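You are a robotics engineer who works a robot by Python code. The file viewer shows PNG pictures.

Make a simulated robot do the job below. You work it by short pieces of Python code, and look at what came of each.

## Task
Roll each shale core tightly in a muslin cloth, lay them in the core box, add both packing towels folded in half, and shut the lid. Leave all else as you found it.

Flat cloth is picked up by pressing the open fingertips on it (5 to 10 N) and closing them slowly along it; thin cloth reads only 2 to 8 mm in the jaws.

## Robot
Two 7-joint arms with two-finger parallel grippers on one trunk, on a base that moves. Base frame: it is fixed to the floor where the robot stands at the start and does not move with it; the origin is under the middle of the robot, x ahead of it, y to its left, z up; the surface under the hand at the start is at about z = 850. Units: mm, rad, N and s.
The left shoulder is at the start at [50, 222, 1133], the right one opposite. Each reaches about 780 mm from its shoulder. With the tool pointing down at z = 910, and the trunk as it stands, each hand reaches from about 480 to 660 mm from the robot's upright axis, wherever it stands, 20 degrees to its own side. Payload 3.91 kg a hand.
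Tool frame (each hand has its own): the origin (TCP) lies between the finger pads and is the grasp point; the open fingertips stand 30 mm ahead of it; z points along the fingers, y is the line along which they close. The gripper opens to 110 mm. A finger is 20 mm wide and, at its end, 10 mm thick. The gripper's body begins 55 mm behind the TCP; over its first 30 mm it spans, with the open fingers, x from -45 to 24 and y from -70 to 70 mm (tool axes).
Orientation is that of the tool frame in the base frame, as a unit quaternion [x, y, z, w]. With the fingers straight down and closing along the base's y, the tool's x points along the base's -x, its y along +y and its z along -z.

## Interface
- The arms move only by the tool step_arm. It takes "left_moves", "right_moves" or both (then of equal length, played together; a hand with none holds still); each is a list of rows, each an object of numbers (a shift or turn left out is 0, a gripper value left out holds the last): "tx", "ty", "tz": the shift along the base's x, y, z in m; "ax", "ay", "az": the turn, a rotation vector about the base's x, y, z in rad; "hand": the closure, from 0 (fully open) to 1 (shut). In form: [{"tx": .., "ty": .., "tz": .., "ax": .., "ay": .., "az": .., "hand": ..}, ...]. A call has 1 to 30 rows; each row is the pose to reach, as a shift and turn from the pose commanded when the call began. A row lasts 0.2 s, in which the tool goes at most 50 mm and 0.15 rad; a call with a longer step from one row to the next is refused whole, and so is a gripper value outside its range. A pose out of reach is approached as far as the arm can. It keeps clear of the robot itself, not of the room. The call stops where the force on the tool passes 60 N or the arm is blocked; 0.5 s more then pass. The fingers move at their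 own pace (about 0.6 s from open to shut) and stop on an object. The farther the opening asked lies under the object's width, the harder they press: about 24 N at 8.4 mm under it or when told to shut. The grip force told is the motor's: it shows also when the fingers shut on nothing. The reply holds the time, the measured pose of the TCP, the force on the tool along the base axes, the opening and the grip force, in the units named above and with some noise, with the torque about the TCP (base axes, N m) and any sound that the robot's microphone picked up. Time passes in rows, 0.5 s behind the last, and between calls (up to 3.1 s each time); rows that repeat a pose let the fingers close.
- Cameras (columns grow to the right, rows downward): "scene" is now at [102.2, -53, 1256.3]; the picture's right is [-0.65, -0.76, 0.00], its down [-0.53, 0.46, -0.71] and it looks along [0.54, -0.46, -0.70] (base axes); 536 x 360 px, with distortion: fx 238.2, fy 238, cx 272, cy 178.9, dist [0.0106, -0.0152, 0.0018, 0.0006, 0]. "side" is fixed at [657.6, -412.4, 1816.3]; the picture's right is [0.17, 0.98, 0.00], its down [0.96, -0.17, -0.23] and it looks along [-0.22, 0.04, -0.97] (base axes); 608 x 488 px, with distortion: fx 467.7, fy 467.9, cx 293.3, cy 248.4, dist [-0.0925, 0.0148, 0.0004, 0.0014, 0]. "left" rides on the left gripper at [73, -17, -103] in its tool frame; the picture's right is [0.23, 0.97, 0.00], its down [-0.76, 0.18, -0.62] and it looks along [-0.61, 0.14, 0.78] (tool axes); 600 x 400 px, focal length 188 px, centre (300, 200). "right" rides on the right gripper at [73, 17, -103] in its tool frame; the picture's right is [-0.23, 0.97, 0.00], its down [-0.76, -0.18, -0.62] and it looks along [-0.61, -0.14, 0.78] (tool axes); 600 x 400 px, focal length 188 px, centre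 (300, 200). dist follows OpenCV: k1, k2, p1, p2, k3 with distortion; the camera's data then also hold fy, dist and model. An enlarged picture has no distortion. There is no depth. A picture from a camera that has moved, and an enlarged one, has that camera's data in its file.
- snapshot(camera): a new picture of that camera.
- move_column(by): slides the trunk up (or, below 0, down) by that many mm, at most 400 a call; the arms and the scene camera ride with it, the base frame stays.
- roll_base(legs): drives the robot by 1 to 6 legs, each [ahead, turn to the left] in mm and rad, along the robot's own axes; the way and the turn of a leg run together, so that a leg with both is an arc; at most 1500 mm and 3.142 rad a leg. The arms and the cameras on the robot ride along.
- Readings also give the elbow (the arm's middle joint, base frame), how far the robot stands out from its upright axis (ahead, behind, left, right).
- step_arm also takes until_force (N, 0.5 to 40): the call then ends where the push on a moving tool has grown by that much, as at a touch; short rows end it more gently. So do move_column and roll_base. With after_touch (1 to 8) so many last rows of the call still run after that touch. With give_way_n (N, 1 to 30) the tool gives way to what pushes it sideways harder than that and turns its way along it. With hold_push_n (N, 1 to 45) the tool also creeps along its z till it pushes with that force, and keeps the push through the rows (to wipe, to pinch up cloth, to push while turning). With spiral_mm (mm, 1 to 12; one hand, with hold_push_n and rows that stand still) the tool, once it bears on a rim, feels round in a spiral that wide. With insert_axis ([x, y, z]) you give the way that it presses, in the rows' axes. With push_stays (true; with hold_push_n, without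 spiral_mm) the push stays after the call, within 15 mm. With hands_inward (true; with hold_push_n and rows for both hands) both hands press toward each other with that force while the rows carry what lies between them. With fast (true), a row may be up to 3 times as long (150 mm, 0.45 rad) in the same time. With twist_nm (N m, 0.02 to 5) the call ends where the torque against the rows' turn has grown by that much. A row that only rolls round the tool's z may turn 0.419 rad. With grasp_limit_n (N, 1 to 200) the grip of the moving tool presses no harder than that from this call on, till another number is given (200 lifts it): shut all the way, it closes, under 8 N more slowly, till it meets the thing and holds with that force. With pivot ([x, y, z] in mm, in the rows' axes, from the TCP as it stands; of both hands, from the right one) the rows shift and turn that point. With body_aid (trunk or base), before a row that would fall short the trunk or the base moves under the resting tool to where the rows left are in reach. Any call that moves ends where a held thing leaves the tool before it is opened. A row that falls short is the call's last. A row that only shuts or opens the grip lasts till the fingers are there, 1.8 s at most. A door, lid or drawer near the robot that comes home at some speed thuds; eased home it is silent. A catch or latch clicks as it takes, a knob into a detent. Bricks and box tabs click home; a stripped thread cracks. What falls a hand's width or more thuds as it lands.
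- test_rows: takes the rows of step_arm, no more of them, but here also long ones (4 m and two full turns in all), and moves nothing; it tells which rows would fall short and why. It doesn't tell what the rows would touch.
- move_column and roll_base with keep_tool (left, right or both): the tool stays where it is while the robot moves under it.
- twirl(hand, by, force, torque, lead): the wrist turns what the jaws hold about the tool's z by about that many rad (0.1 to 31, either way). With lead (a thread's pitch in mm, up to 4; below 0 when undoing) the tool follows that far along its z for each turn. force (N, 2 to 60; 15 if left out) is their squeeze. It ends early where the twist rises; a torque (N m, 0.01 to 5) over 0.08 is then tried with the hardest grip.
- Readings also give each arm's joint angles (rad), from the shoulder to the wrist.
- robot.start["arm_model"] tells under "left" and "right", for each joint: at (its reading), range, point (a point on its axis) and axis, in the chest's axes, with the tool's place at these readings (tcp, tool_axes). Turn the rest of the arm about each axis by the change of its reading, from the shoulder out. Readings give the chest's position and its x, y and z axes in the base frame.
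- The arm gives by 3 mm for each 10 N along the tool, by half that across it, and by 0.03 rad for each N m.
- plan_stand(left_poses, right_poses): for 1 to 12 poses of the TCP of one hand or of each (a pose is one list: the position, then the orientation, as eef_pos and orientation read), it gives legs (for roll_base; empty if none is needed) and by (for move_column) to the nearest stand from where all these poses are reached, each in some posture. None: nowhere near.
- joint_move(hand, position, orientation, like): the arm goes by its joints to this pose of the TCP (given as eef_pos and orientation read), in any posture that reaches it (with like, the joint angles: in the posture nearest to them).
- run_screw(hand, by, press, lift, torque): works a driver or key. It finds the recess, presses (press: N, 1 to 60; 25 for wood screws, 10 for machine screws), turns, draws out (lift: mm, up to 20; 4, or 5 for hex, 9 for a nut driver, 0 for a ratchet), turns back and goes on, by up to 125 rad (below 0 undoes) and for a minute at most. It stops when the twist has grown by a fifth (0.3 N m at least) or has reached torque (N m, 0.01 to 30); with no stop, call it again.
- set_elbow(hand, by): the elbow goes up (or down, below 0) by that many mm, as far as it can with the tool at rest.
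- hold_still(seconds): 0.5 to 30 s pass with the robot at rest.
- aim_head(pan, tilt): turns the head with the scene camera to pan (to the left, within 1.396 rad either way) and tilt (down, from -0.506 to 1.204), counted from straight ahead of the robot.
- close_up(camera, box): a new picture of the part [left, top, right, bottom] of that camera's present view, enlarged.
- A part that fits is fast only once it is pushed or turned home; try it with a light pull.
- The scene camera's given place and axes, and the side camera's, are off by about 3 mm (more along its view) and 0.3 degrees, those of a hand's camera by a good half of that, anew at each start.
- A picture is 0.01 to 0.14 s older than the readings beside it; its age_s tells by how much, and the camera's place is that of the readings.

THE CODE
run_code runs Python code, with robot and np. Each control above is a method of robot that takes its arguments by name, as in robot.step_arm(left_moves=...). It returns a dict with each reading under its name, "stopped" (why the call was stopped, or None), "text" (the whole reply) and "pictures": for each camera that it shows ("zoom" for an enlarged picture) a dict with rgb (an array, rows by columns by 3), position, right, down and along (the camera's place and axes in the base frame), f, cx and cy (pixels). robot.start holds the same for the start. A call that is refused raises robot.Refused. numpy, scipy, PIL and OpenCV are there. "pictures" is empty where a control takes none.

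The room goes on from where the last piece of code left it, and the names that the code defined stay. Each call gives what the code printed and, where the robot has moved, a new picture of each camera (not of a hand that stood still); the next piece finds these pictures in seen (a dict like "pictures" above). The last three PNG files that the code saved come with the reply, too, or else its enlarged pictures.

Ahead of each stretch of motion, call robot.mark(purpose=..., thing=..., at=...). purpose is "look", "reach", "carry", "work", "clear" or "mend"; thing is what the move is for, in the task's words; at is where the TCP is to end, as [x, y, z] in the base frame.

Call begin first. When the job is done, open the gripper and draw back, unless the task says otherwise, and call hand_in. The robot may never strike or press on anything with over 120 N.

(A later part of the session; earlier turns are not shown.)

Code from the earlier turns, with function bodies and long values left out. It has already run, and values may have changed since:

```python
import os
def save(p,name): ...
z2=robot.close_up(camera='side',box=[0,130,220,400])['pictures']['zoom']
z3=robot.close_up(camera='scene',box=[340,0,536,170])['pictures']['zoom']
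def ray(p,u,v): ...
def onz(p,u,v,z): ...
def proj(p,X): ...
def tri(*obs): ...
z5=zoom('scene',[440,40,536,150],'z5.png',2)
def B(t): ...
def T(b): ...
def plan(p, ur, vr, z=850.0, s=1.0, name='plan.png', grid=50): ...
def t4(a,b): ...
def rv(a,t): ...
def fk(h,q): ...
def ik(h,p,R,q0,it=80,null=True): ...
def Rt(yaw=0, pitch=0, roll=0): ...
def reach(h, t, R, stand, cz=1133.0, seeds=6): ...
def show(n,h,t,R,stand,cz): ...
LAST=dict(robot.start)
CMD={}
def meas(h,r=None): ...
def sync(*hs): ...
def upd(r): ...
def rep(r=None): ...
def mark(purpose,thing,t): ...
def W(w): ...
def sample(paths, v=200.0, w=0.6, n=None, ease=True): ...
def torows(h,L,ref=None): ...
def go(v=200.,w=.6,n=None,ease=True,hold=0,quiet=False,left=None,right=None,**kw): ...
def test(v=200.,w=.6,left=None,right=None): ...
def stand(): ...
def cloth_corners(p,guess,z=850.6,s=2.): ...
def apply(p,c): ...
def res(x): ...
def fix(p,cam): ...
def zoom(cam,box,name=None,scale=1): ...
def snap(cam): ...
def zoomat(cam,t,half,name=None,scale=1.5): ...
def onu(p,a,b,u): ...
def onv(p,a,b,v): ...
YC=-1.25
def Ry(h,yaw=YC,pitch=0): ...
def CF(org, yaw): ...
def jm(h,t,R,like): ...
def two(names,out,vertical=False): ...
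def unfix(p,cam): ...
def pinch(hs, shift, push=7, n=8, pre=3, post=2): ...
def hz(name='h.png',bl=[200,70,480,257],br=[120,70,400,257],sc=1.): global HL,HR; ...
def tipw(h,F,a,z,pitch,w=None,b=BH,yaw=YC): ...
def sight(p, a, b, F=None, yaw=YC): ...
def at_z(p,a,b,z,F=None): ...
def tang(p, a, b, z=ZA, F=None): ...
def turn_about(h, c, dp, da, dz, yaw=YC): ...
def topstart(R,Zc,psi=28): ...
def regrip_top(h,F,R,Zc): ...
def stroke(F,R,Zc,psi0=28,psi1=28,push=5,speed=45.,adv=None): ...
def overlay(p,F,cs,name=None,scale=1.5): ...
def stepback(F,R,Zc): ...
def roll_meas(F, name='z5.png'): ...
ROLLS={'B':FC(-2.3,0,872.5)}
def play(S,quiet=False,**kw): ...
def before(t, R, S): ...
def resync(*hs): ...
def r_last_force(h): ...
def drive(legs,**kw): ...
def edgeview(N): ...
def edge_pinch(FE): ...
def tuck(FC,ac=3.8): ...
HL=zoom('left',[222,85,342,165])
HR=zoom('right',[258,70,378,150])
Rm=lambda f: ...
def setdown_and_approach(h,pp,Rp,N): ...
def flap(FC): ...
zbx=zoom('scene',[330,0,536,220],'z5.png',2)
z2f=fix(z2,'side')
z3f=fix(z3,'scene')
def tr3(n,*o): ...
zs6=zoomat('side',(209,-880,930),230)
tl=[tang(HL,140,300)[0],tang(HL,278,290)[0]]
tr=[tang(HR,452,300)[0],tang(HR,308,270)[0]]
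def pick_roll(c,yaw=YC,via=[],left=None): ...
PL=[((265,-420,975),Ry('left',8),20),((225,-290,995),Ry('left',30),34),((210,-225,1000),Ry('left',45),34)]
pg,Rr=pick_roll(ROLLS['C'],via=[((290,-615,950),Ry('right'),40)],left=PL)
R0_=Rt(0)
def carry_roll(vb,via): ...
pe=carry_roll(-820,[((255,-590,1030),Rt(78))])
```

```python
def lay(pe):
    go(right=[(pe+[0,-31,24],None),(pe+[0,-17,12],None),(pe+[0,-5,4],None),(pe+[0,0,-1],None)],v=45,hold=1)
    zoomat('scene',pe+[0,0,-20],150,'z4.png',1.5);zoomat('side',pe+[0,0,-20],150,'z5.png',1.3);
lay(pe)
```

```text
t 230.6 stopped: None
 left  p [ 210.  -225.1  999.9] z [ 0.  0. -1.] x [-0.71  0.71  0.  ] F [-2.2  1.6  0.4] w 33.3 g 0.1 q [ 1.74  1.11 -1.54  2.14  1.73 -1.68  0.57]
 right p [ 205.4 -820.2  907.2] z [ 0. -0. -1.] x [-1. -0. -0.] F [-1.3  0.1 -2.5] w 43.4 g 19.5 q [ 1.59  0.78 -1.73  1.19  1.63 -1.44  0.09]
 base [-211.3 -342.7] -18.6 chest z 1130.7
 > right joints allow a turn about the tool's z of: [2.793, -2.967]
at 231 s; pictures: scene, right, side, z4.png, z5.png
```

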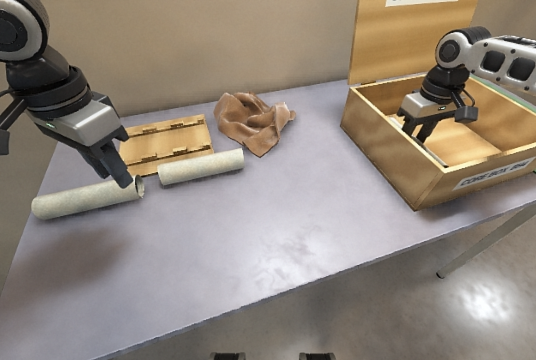

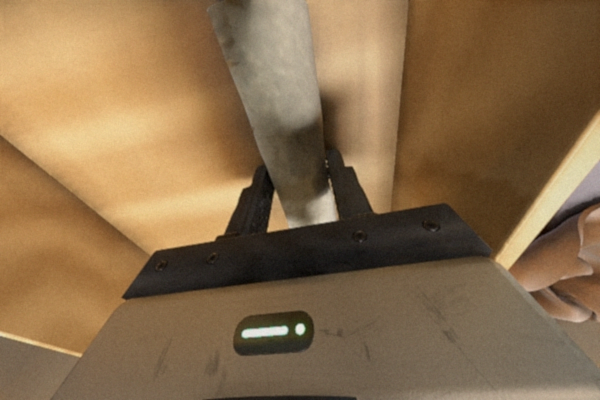

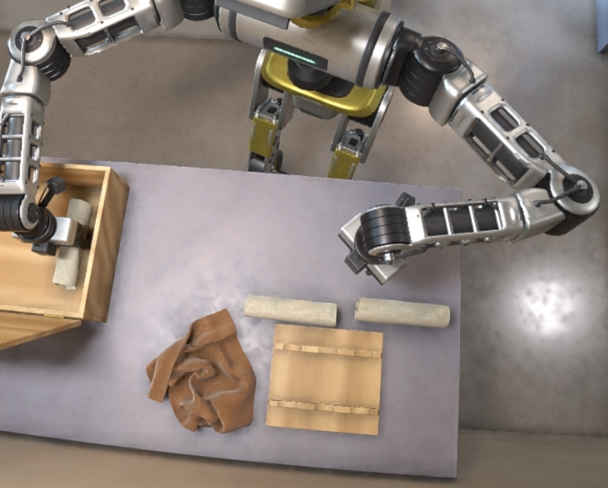

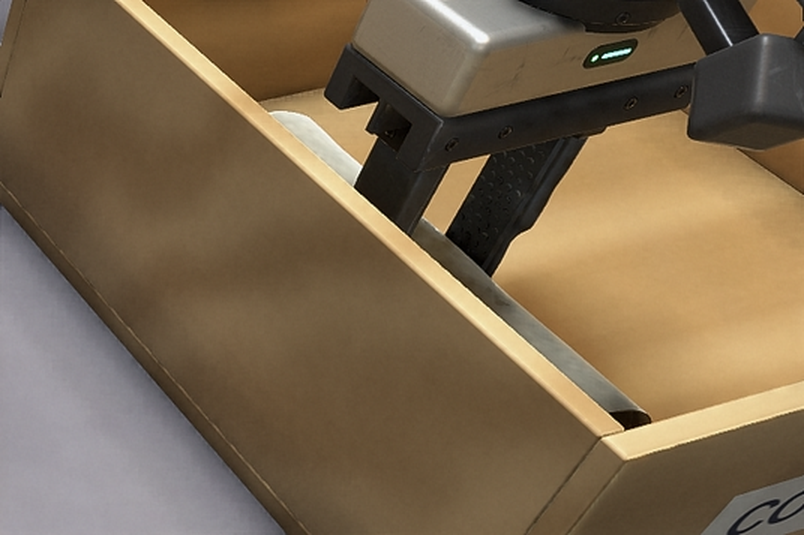

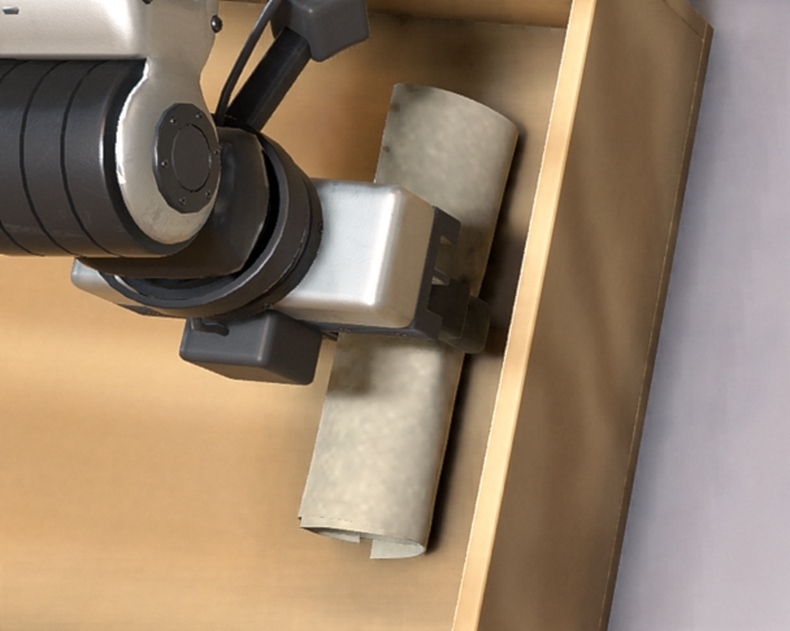

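```python
def release_roll(pe,then,v=200):
    mark('clear','rolled shale core',pe+[0,0,110])
    go(right=[(CMD['right'][0]+[0,0,-1.5],None,None),(None,None,45),(None,None,54)],n=4,ease=False,hold=1)
    go(right=[(pe+[0,0,40],None,54),(pe+[0,8,105],Rt(0),58)]+then,v=[100,160]+[v]*len(then))
st=stand();SA2=(st[0],st[1],18.5)
pb,Rb=before((ROLLS['B'][0],ROLLS['B'][1],1010),Ry('right'),SA2);print(pb)
release_roll(pe,[(.5*(pe+pb)+[0,0,65],Rt(28),62),(pb,Rb,64)])
zs7=zoomat('side',(209,-860,882),170,'z5.png',1.5)
mark('reach','rolled shale core',ROLLS['B']+[0,0,24])
zb=zoomat('side',(300,-240,872),230);plan(zb,(230,350),(-460,0),z=873,s=2.5,name='p2.png',grid=20);
drive([[0,np.radians(SA2[2]-stand()[2])]]);
```

```text
[ 194.35 -654.58 1010.  ]
t 232.5 stopped: None
 left  p [ 210.  -224.9  999.8] z [ 0.  0. -1.] x [-0.71  0.71  0.  ] F [-2.1  1.6  0.4] w 33.3 g 0.0 q [ 1.74  1.11 -1.54  2.14  1.73 -1.68  0.57]
 right p [ 205.1 -820.   903.7] z [ 0.   -0.01 -1.  ] x [-1. -0. -0.] F [-1.1 -0.2 -0.3] w 53.8 g 0.1 q [ 1.58  0.78 -1.73  1.2   1.63 -1.44  0.09]
 base [-211.3 -342.7] -18.6 chest z 1130.6
 > left_mean force: [-1.63, 1.99, 0.46]
 > right_mean force: [-1.33, 0.22, 0.12]
 > right joints allow a turn about the tool's z of: [2.793, -2.967]
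t 235.7 stopped: None
 left  p [ 210.  -224.9  999.9] z [ 0.  0. -1.] x [-0.71  0.71  0.  ] F [-1.8  1.4 -0.3] w 33.3 g 0.1 q [ 1.74  1.11 -1.54  2.14  1.73 -1.68  0.57]
 right p [ 194.7 -654.2 1010.1] z [ 0.01 -0.   -1.  ] x [-0.62 -0.78 -0.  ] F [-0.4  0.8 -0.3] w 63.8 g 0.0 q [ 1.76  0.65 -1.61  1.58  1.72 -1.64 -0.29]
 base [-211.3 -342.7] -18.6 chest z 1130.0
 > right joints allow a turn about the tool's z of: [3.316, -2.618]
t 238.0 stopped: None
 left  p [  55.1    4.5 1000. ] z [ 0.  0. -1.] x [-0.99  0.14  0.  ] F [-1.1 -1.8  0.5] w 33.3 g 0.0 q [ 1.74  1.11 -1.54  2.13  1.73 -1.68  0.57]
 right p [ 302.2 -348.3 1010. ] z [ 0.01  0.   -1.  ] x [-0.02 -1.   -0.  ] F [-0.9  0.3  0.1] w 63.8 g 0.2 q [ 1.76  0.65 -1.61  1.58  1.72 -1.64 -0.3 ]
 base [-211.5 -344.4] 18.4 chest z 1130.0
at 238 s; pictures: scene, right, left, side, z5.png, p2.png
```

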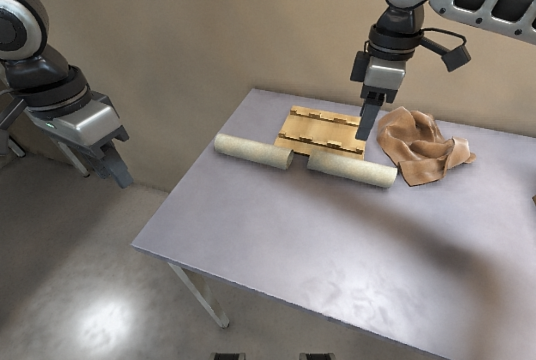

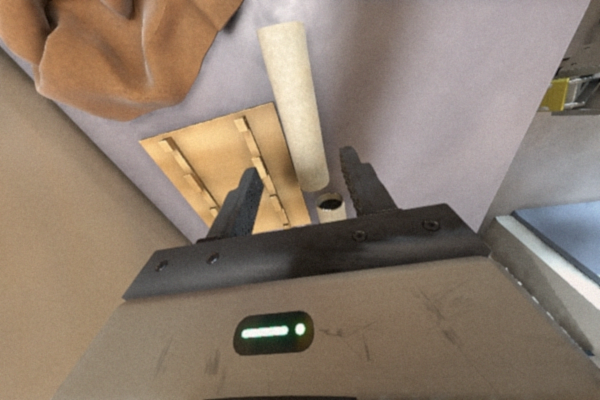

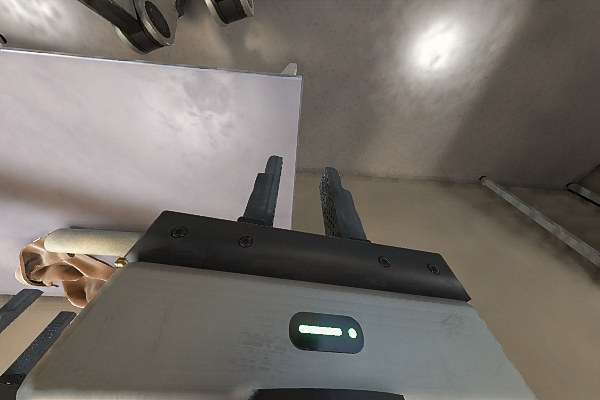

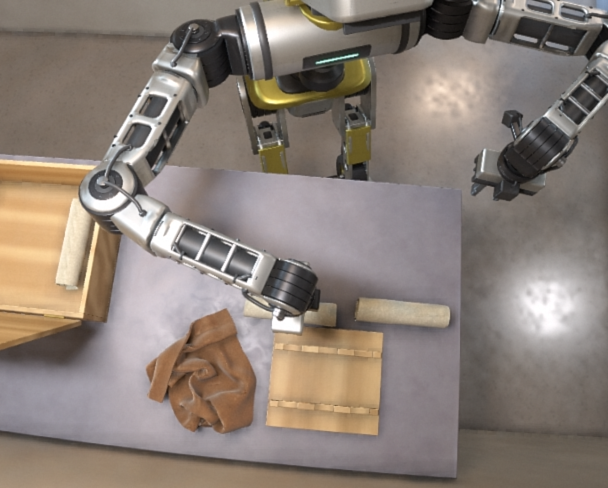

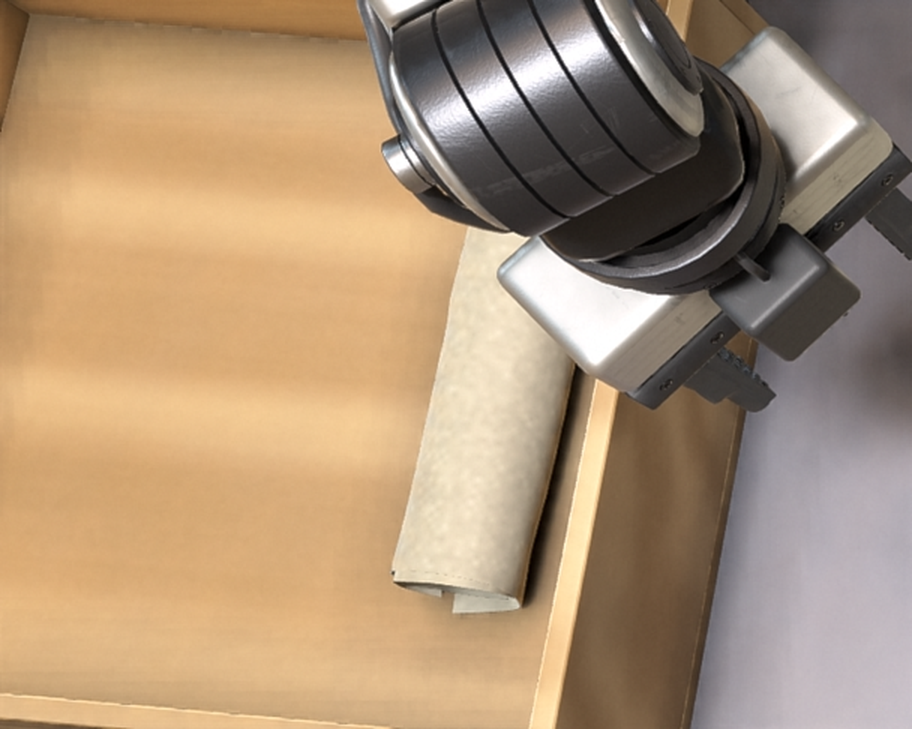

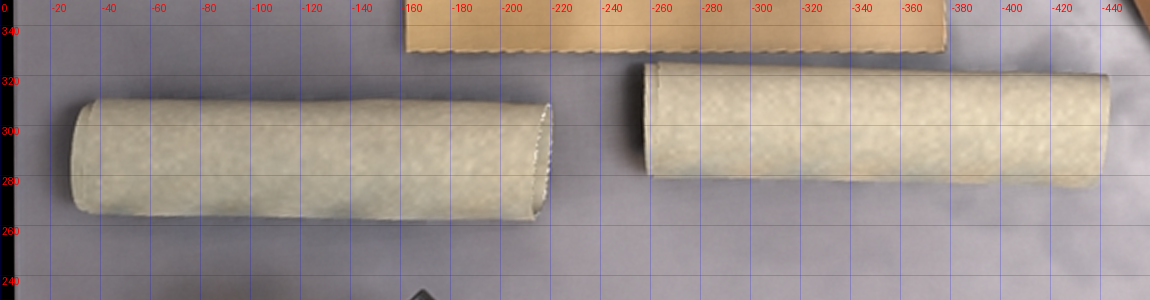

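```python
pg,Rr=pick_roll((300.5,-347.))
mark('carry','rolled shale core into the core box',(205,-888,906))
def carry_roll(vb,via):
    pe=np.array([205.,vb,905.])
    PR=via+[((210,-790,1056),Rt(22)),((206,vb-15,1035),Rt(3)),(pe+[0,-40,34],R0_)]
    r=test(right=PR);assert 'every row' in r['text'],r['text']
    go(right=PR,v=[120]+[210]*(len(PR)-2)+[130]);return pe
pe=carry_roll(-888,[(pg+[-6,0,55],Rr),((262,-480,1030),Rt(70))])
zoomat('side',pe+[0,-20,-20],150,'z5.png',1.3);
```

```text
5 rows: every row is in reach
t 245.8 stopped: None
 left  p [  54.8    4.9 1000. ] z [ 0.  0. -1.] x [-0.99  0.14  0.  ] F [-1.3 -0.9  0.5] w 33.3 g 0.0 q [ 1.74  1.11 -1.54  2.13  1.73 -1.68  0.57]
 right p [ 300.3 -346.8  897.6] z [-0. -0. -1.] x [-0.02 -1.    0.  ] F [-1.5  0.4  0.4] w 43.4 g 20.6 q [ 1.57  0.65 -1.7   1.59  1.57 -1.44 -0.29]
 base [-211.5 -344.4] 18.5 chest z 1129.7
 > left_mean force: [-1.47, -0.51, 0.54]
 > right_mean force: [-1.02, 0.5, 0.25]
 > right joints allow a turn about the tool's z of: [3.142, -2.618]
21 rows: every row is in reach
t 251.4 stopped: None
 left  p [  55.1    4.6 1000. ] z [-0.  0. -1.] x [-0.99  0.14  0.  ] F [-0.6 -0.7  0.4] w 33.3 g 0.1 q [ 1.76  1.11 -1.57  2.13  1.73 -1.67  0.57]
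 right p [ 204.7 -927.9  939. ] z [-0.  0. -1.] x [-1. -0.  0.] F [-1.6 -0.4 -6.2] w 43.4 g 20.5 q [ 1.4   1.88 -1.48  1.3   1.64 -1.52 -0.27]
 base [-211.5 -344.4] 18.5 chest z 1130.1
 > right joints allow a turn about the tool's z of: [3.142, -2.618]
at 252 s; pictures: scene, right, side, z5.png
```

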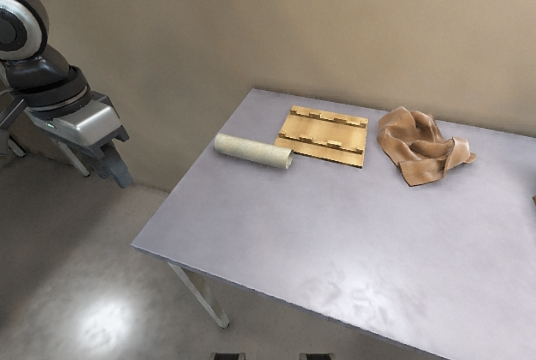

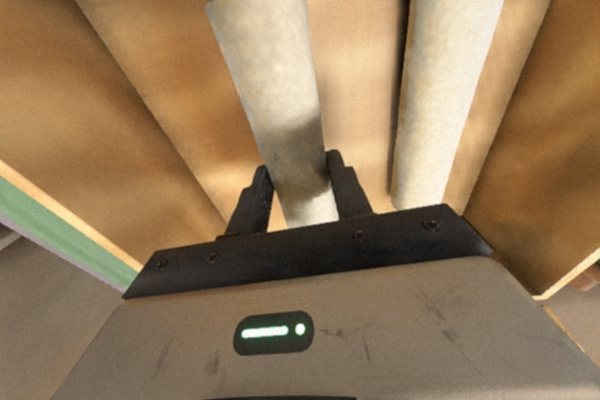

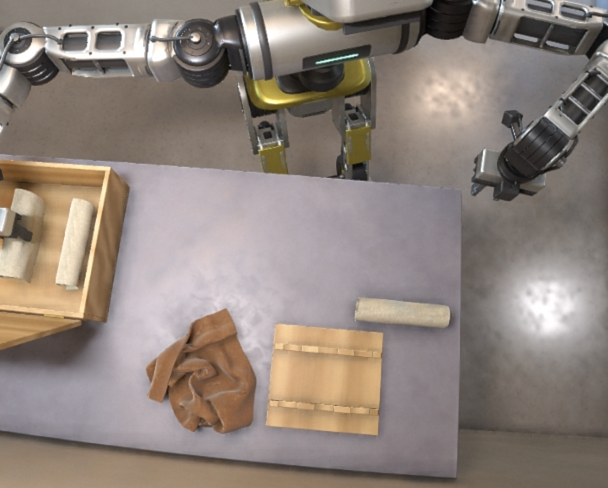

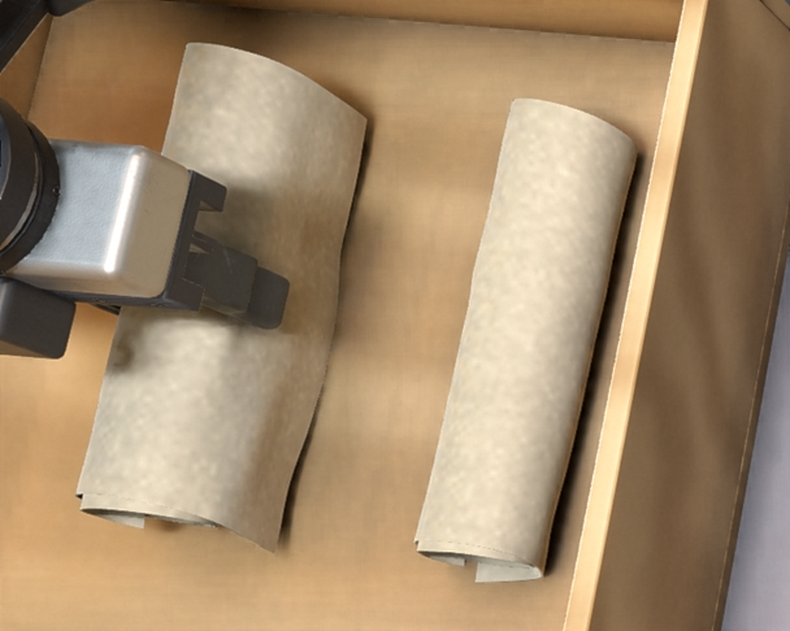

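```python
p=snap('right');print('roll C sides',T(onz(p,400,110,882)),T(onz(p,477,110,882)))
def lay(pe):
    go(right=[(pe+[0,-31,24],None),(pe+[0,-17,12],None),(pe+[0,-5,4],None),(pe+[0,0,-1.5],None)],v=45,hold=1)
    assert -3<LAST['right_ft_force'][2]<7
def release_roll(pe,then,v=200):
    mark('clear','rolled shale core',pe+[0,0,110])
    go(right=[(None,None,45),(None,None,52)],n=3,ease=False,hold=1,quiet=True)
    PR=[(pe+[0,0,40],None,52),(pe+[0,8,105],Rt(0),58)]+then
    r=test(right=PR);assert 'every row' in r['text'],r['text']
    go(right=PR,v=[100,160]+[v]*len(then))
lay(pe)
cA_=np.array([287.,-122.5,897]);RA=Ry('right',-.6)
release_roll(pe,[((240,-640,1020),Rt(35),62),((275,-300,990),Rt(75),64),(cA_+[0,0,45],RA,64)],v=230)
zoomat('side',(209,-860,882),170,'z5.png',1.5);
```

```text
roll C sides [ 185.82 -840.63  882.  ] [ 200.02 -781.04  882.  ]
t 253.5 stopped: None
 left  p [  54.8    4.9 1000. ] z [-0.  0. -1.] x [-0.99  0.14  0.  ] F [-0.4 -1.1  0.1] w 33.3 g 0.1 q [ 1.76  1.11 -1.57  2.13  1.73 -1.67  0.57]
 right p [ 204.8 -888.2  907.3] z [ 0. -0. -1.] x [-1. -0. -0.] F [-1.6 -1.8  0.7] w 43.4 g 20.2 q [ 1.38  1.91 -1.57  1.47  1.65 -1.4  -0.12]
 base [-211.5 -344.4] 18.4 chest z 1130.3
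 > right joints allow a turn about the tool's z of: [3.142, -2.793]
25 rows: every row is in reach
t 262.1 stopped: None
 left  p [  54.8    4.9 1000. ] z [-0.  0. -1.] x [-0.99  0.14  0.  ] F [-1.4 -1.5 -0.2] w 33.3 g 0.1 q [ 1.76  1.11 -1.57  2.13  1.73 -1.67  0.57]
 right p [ 286.1 -122.5  941.6] z [ 0. -0. -1.] x [-0.02 -1.    0.  ] F [-2.4 -0.7  1.2] w 64.7 g 0.1 q [ 1.51 -0.15 -1.42  0.73  1.41 -1.64 -0.36]
 base [-211.6 -344.4] 18.4 chest z 1129.6
 > right joints allow a turn about the tool's z of: [3.316, -2.618]
at 262 s; pictures: scene, right, side, z5.png
```

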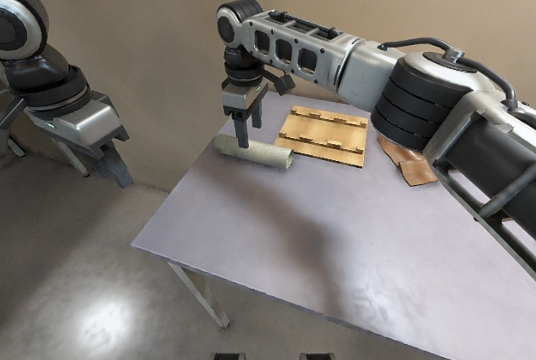

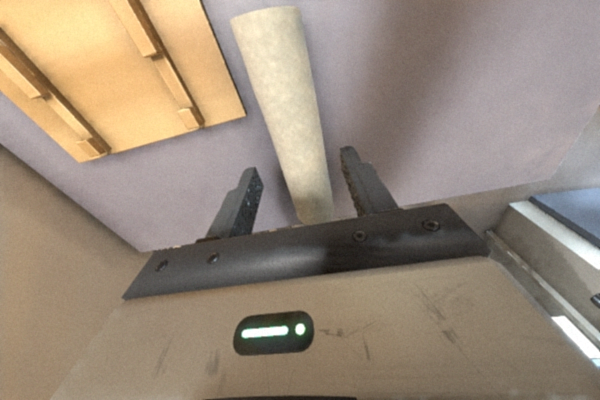

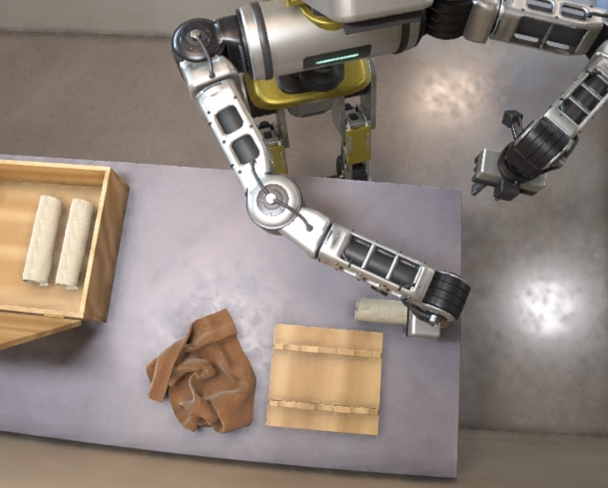

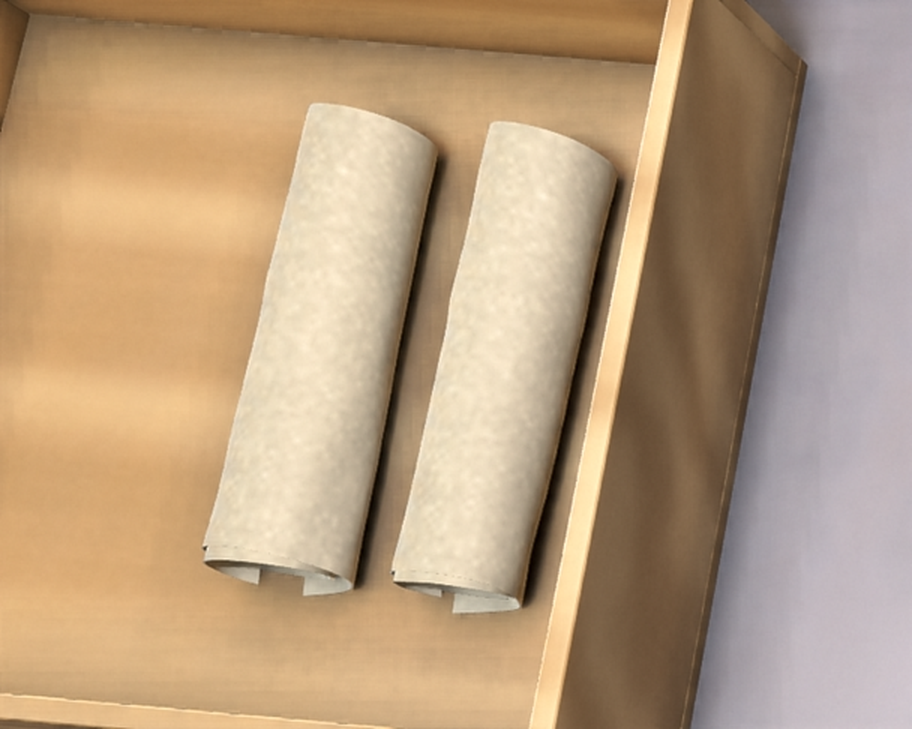

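```python
zs7=zoomat('side',(209,-860,882),170);plan(zs7,(90,320),(-960,-740),z=882,s=4,name='p2.png',grid=20);
mark('reach','rolled shale core',cA_)
go(right=[(cA_,RA,64)],v=90,quiet=True)
go(right=[(None,None,35)],n=3,hold=1,ease=False);assert 42<LAST['right_gripper_width']<50
vb=-960;Rb_=Rt(0,0,-12);ce=np.array([205.,vb,882.]);pe=ce-Rb_[:,2]*24
mark('carry','rolled shale core into the core box',pe)
PR=[(cA_+[-8,-5,55],RA),((262,-400,1020),Rt(70)),((215,-760,1056),Rt(25,0,-3)),((206,vb+10,1040),Rt(3,0,-10)),(pe+[0,-38,33],Rb_)]
r=test(right=PR);assert 'every row' in r['text'],r['text']
go(right=PR,v=[120,220,220,200,130]);
zoomat('side',pe+[0,0,-20],150,'z5.png',1.3);
```

```text
t 265.0 stopped: None
 left  p [  54.8    4.9 1000. ] z [ 0.  0. -1.] x [-0.99  0.14  0.  ] F [-1.5 -1.4  0. ] w 33.3 g 0.0 q [ 1.76  1.11 -1.57  2.13  1.73 -1.67  0.57]
 right p [ 286.3 -122.5  896.8] z [ 0. -0. -1.] x [-0.01 -1.    0.  ] F [-1.2 -0.8 -0.2] w 43.4 g 20.6 q [ 1.45 -0.16 -1.48  0.72  1.41 -1.55 -0.37]
 base [-211.5 -344.4] 18.5 chest z 1130.6
 > left_mean force: [-1.73, -1.05, -0.03]
 > right_mean force: [-1.33, -0.62, -0.43]
 > right joints allow a turn about the tool's z of: [3.316, -2.618]
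28 rows: every row is in reach
t 273.2 stopped: None
 left  p [  55.1    4.5 1000. ] z [-0.  0. -1.] x [-0.99  0.14  0.  ] F [-0.4 -0.7 -0.7] w 33.3 g 0.1 q [ 1.75  1.11 -1.56  2.13  1.73 -1.68  0.57]
 right p [ 205.2 -993.1  938.5] z [ 0.   -0.21 -0.98] x [-1. -0. -0.] F [-1.9 -0.8 -4.6] w 43.4 g 20.4 q [ 1.26  1.85 -1.42  1.16  1.51 -1.39 -0.34]
 base [-211.5 -344.4] 18.5 chest z 1130.3
 > right joints allow a turn about the tool's z of: [3.316, -2.618]
at 273 s; pictures: scene, right, side, p2.png, z5.png
```

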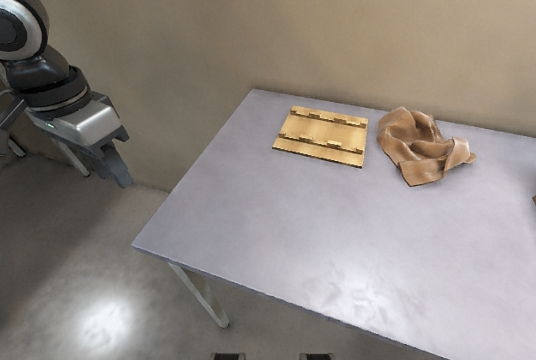

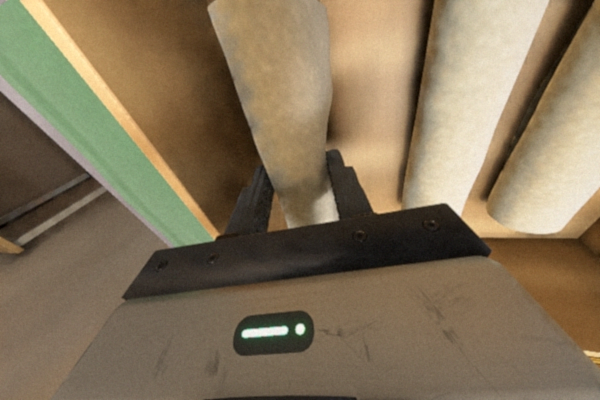

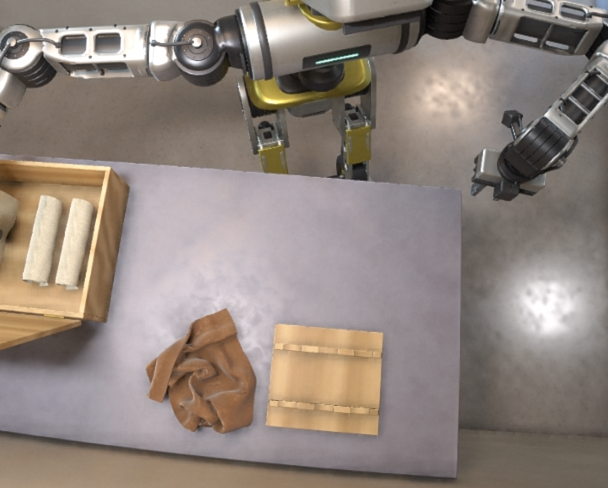

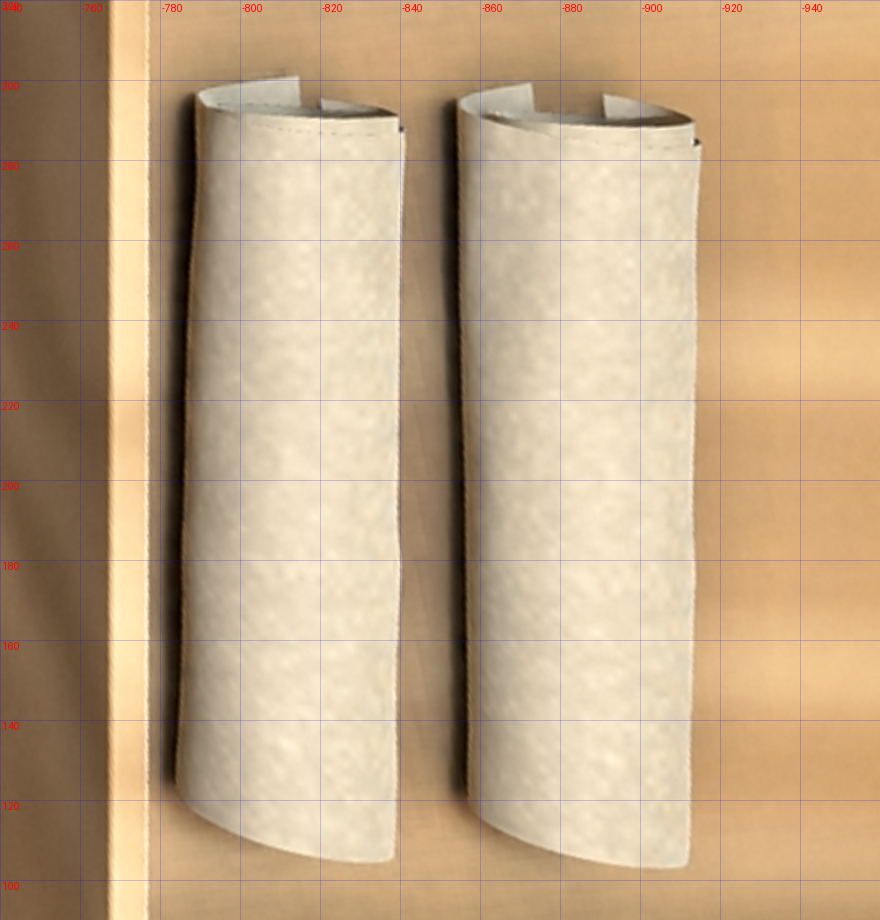

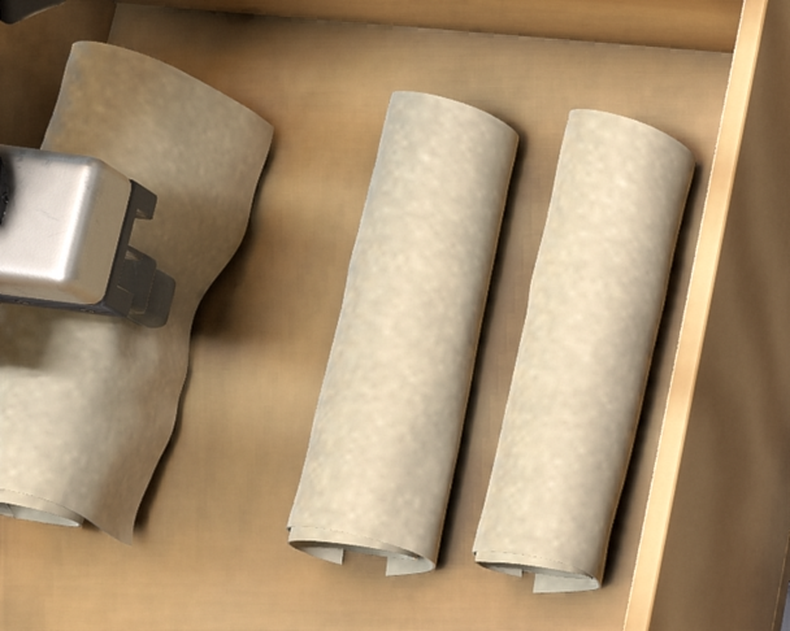

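```python
zs8=zoomat('side',pe+[0,0,-20],150)
for z in (860,868,876): print(z,[T(onz(zs8,a/1.3,b/1.3,z)).round(1) for a,b in[(273,128),(190,330),(133,543)]])
p=zoom('right',[200,0,420,200],'z4.png',1.5)
```

```text
860 [array([ 117.1, -971.3,  860. ]), array([ 205. , -985.7,  860. ]), array([ 292.9, -988.2,  860. ])]
868 [array([ 119.4, -966. ,  868. ]), array([ 206.5, -980.2,  868. ]), array([ 293.7, -982.7,  868. ])]
876 [array([ 121.7, -960.7,  876. ]), array([ 208.1, -974.8,  876. ]), array([ 294.5, -977.2,  876. ])]
at 273 s; pictures: z4.png
```

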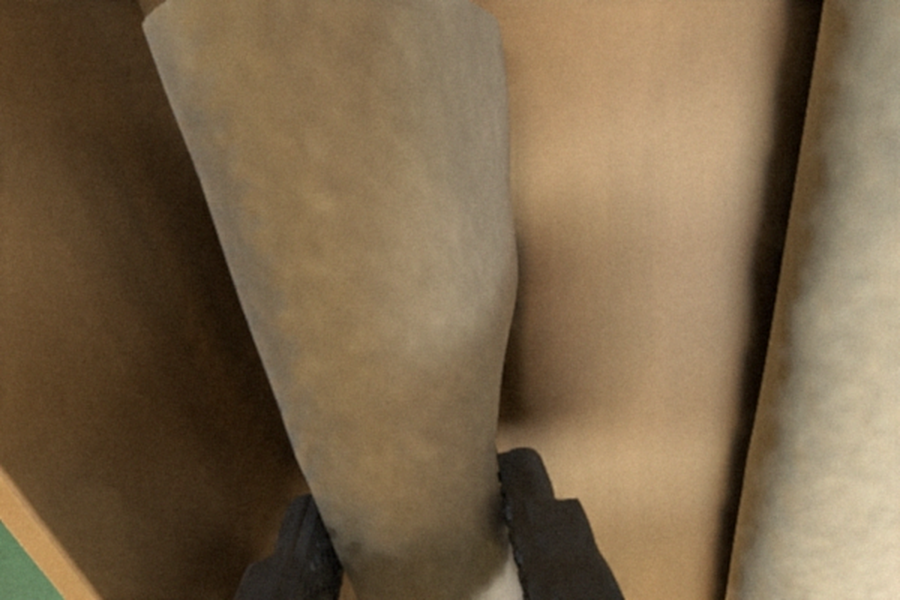

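```python
go(right=[(pe+[0,-36,24],None),(pe+[0,-21,14],None),(pe+[0,-7,5],None),(pe+[0,0,-.5],None)],v=45,hold=1)
zoomat('side',pe+[0,0,-20],150,'z5.png',1.3);
```

```text
t 275.1 stopped: None
 left  p [  55.     4.8 1000. ] z [-0.  0. -1.] x [-0.99  0.14  0.  ] F [-0.4 -0.7 -0.8] w 33.3 g 0.0 q [ 1.75  1.11 -1.56  2.13  1.73 -1.68  0.57]
 right p [ 204.3 -954.8  906.5] z [ 0.   -0.21 -0.98] x [-1. -0. -0.] F [-0.6 -1.1 -2.5] w 43.4 g 20.9 q [ 1.23  1.88 -1.51  1.35  1.52 -1.29 -0.17]
 base [-211.5 -344.4] 18.5 chest z 1130.4
 > right joints allow a turn about the tool's z of: [3.142, -2.793]
at 275 s; pictures: scene, right, side, z5.png
```

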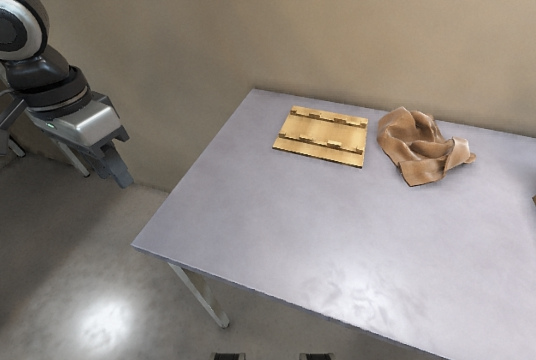

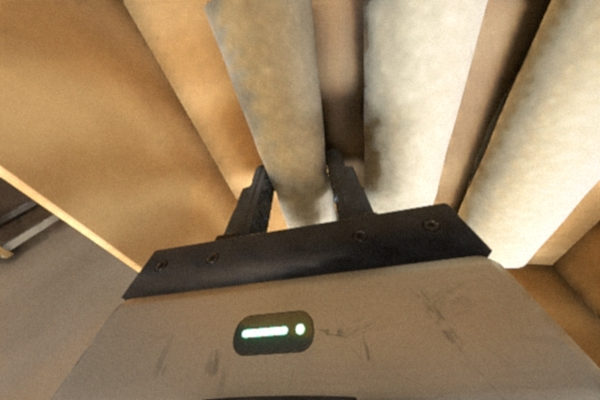

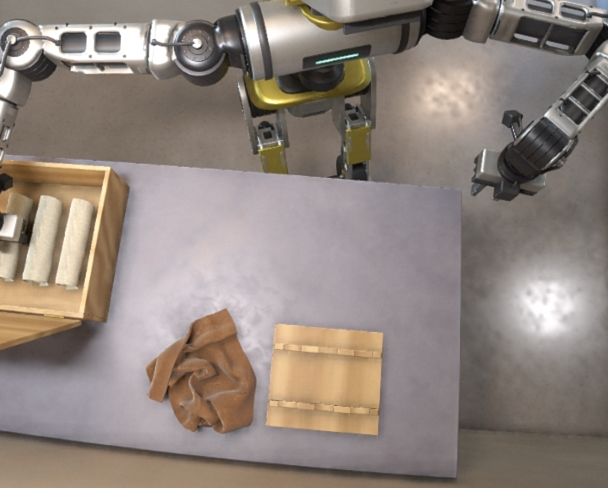

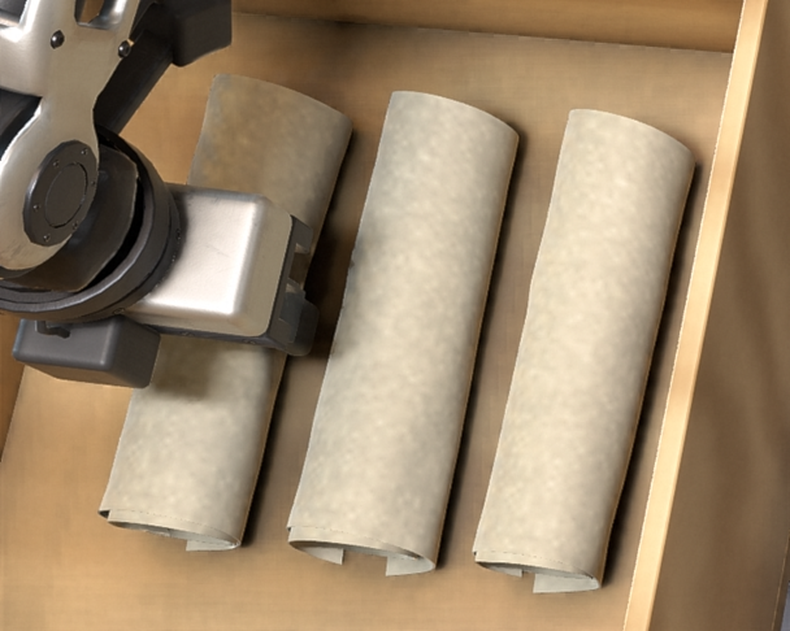

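```python
mark('clear','rolled shale core',pe+[0,20,140])
go(right=[(CMD['right'][0]+[0,0,-1.2],None,None),(None,None,45),(None,None,51)],n=4,ease=False,hold=1,quiet=True)
go(right=[(pe-Rb_[:,2]*42,None,51),(pe+[0,30,150],Rt(0,0,-8),51)],v=[100,170]);
pr=snap('right');plan(pr,(-50,620),(-1450,-700),z=853,s=1.3,name='p1.png');
zs7=zoomat('side',(209,-880,882),170,'z5.png',1.5)
```

```text
t 279.8 stopped: None
 left  p [ 54.8   4.9 999.9] z [ 0.  0. -1.] x [-0.99  0.14  0.  ] F [-0.5 -0.7 -0.8] w 33.3 g 0.1 q [ 1.75  1.11 -1.56  2.14  1.73 -1.67  0.57]
 right p [ 204.5 -925.  1056.2] z [ 0.   -0.14 -0.99] x [-1. -0. -0.] F [-2.3 -0.9 -0.4] w 50.7 g 0.1 q [ 1.28  1.87 -1.02  1.35  1.45 -1.83 -0.21]
 base [-211.5 -344.4] 18.4 chest z 1130.8
 > right joints allow a turn about the tool's z of: [3.142, -2.793]
at 280 s; pictures: scene, right, side, p1.png, z5.png
```

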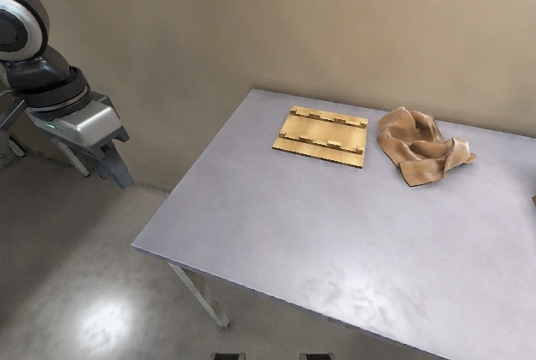

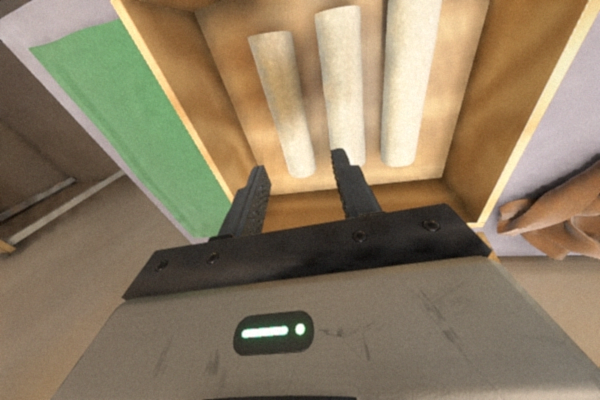

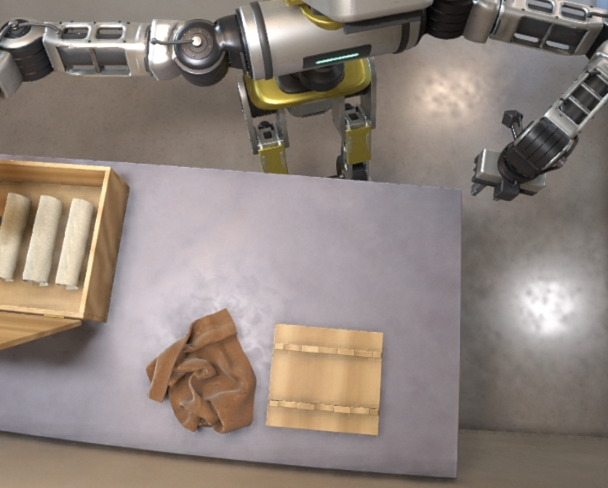

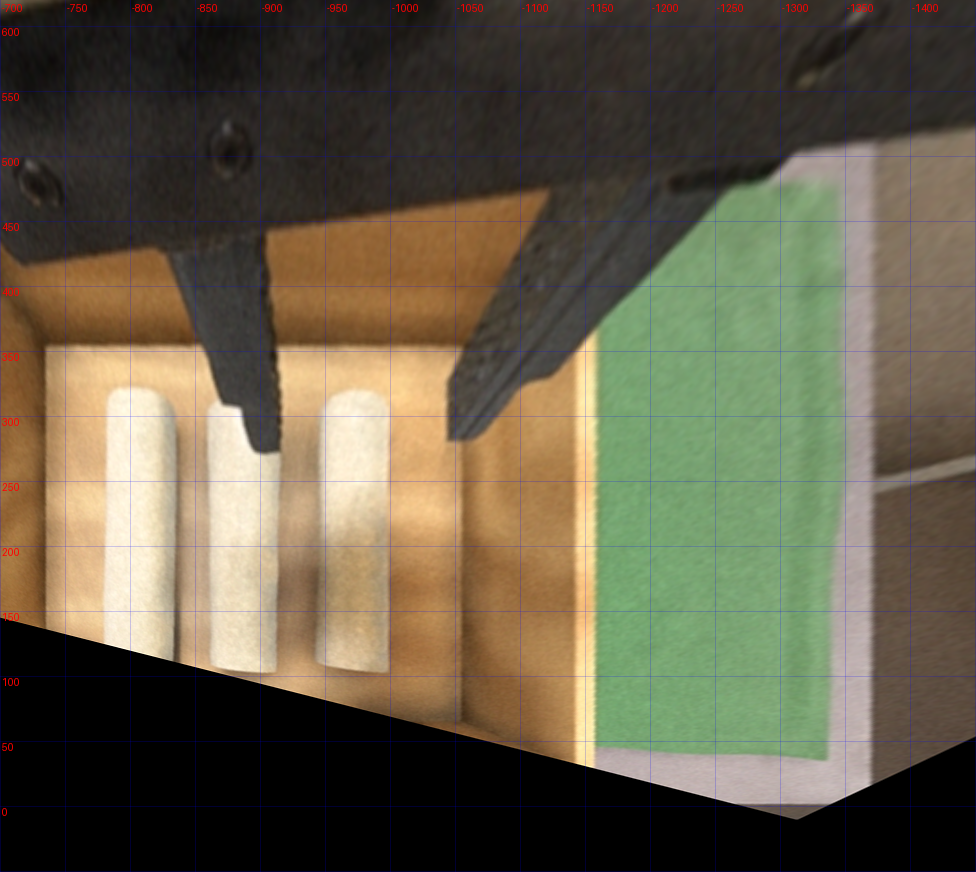

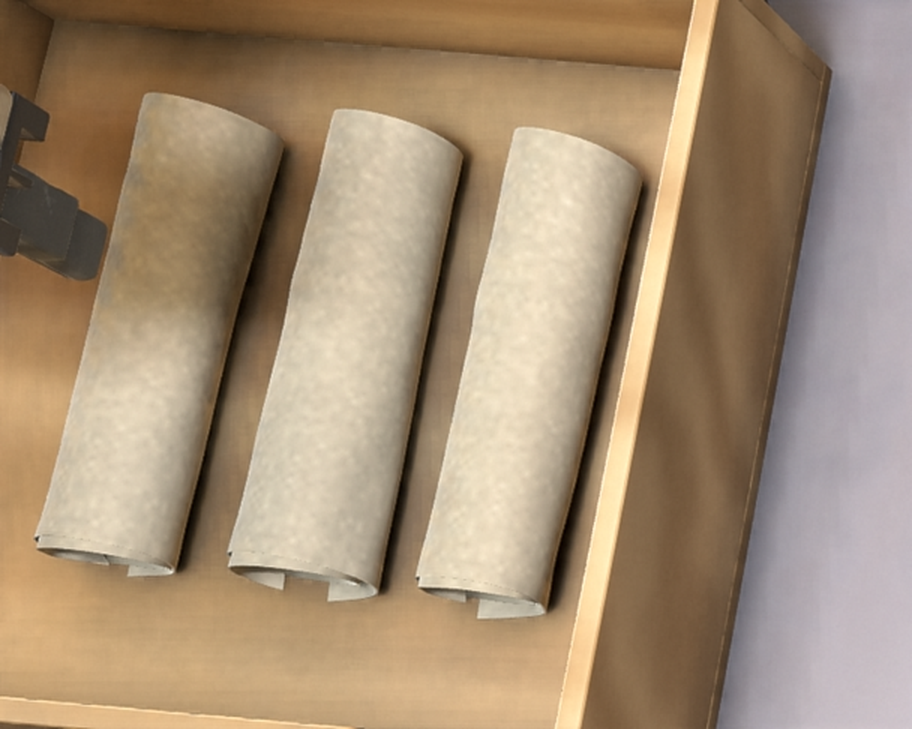

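```python
ta=zoomat('side',(430,-520,880),150,'z5.png',2)
tb=zoomat('scene',(430,-520,880),150,'z4.png',2)
print(sorted(os.listdir('pics'))[-12:])
```

```text
['372_scene.json', '372_scene.png', '372_side.json', '372_side.png', '373_side.json', '373_side.png', '374_zoom.json', '374_zoom.png', '375_scene.json', '375_scene.png', '376_zoom.json', '376_zoom.png']
at 280 s; pictures: z5.png, z4.png
```

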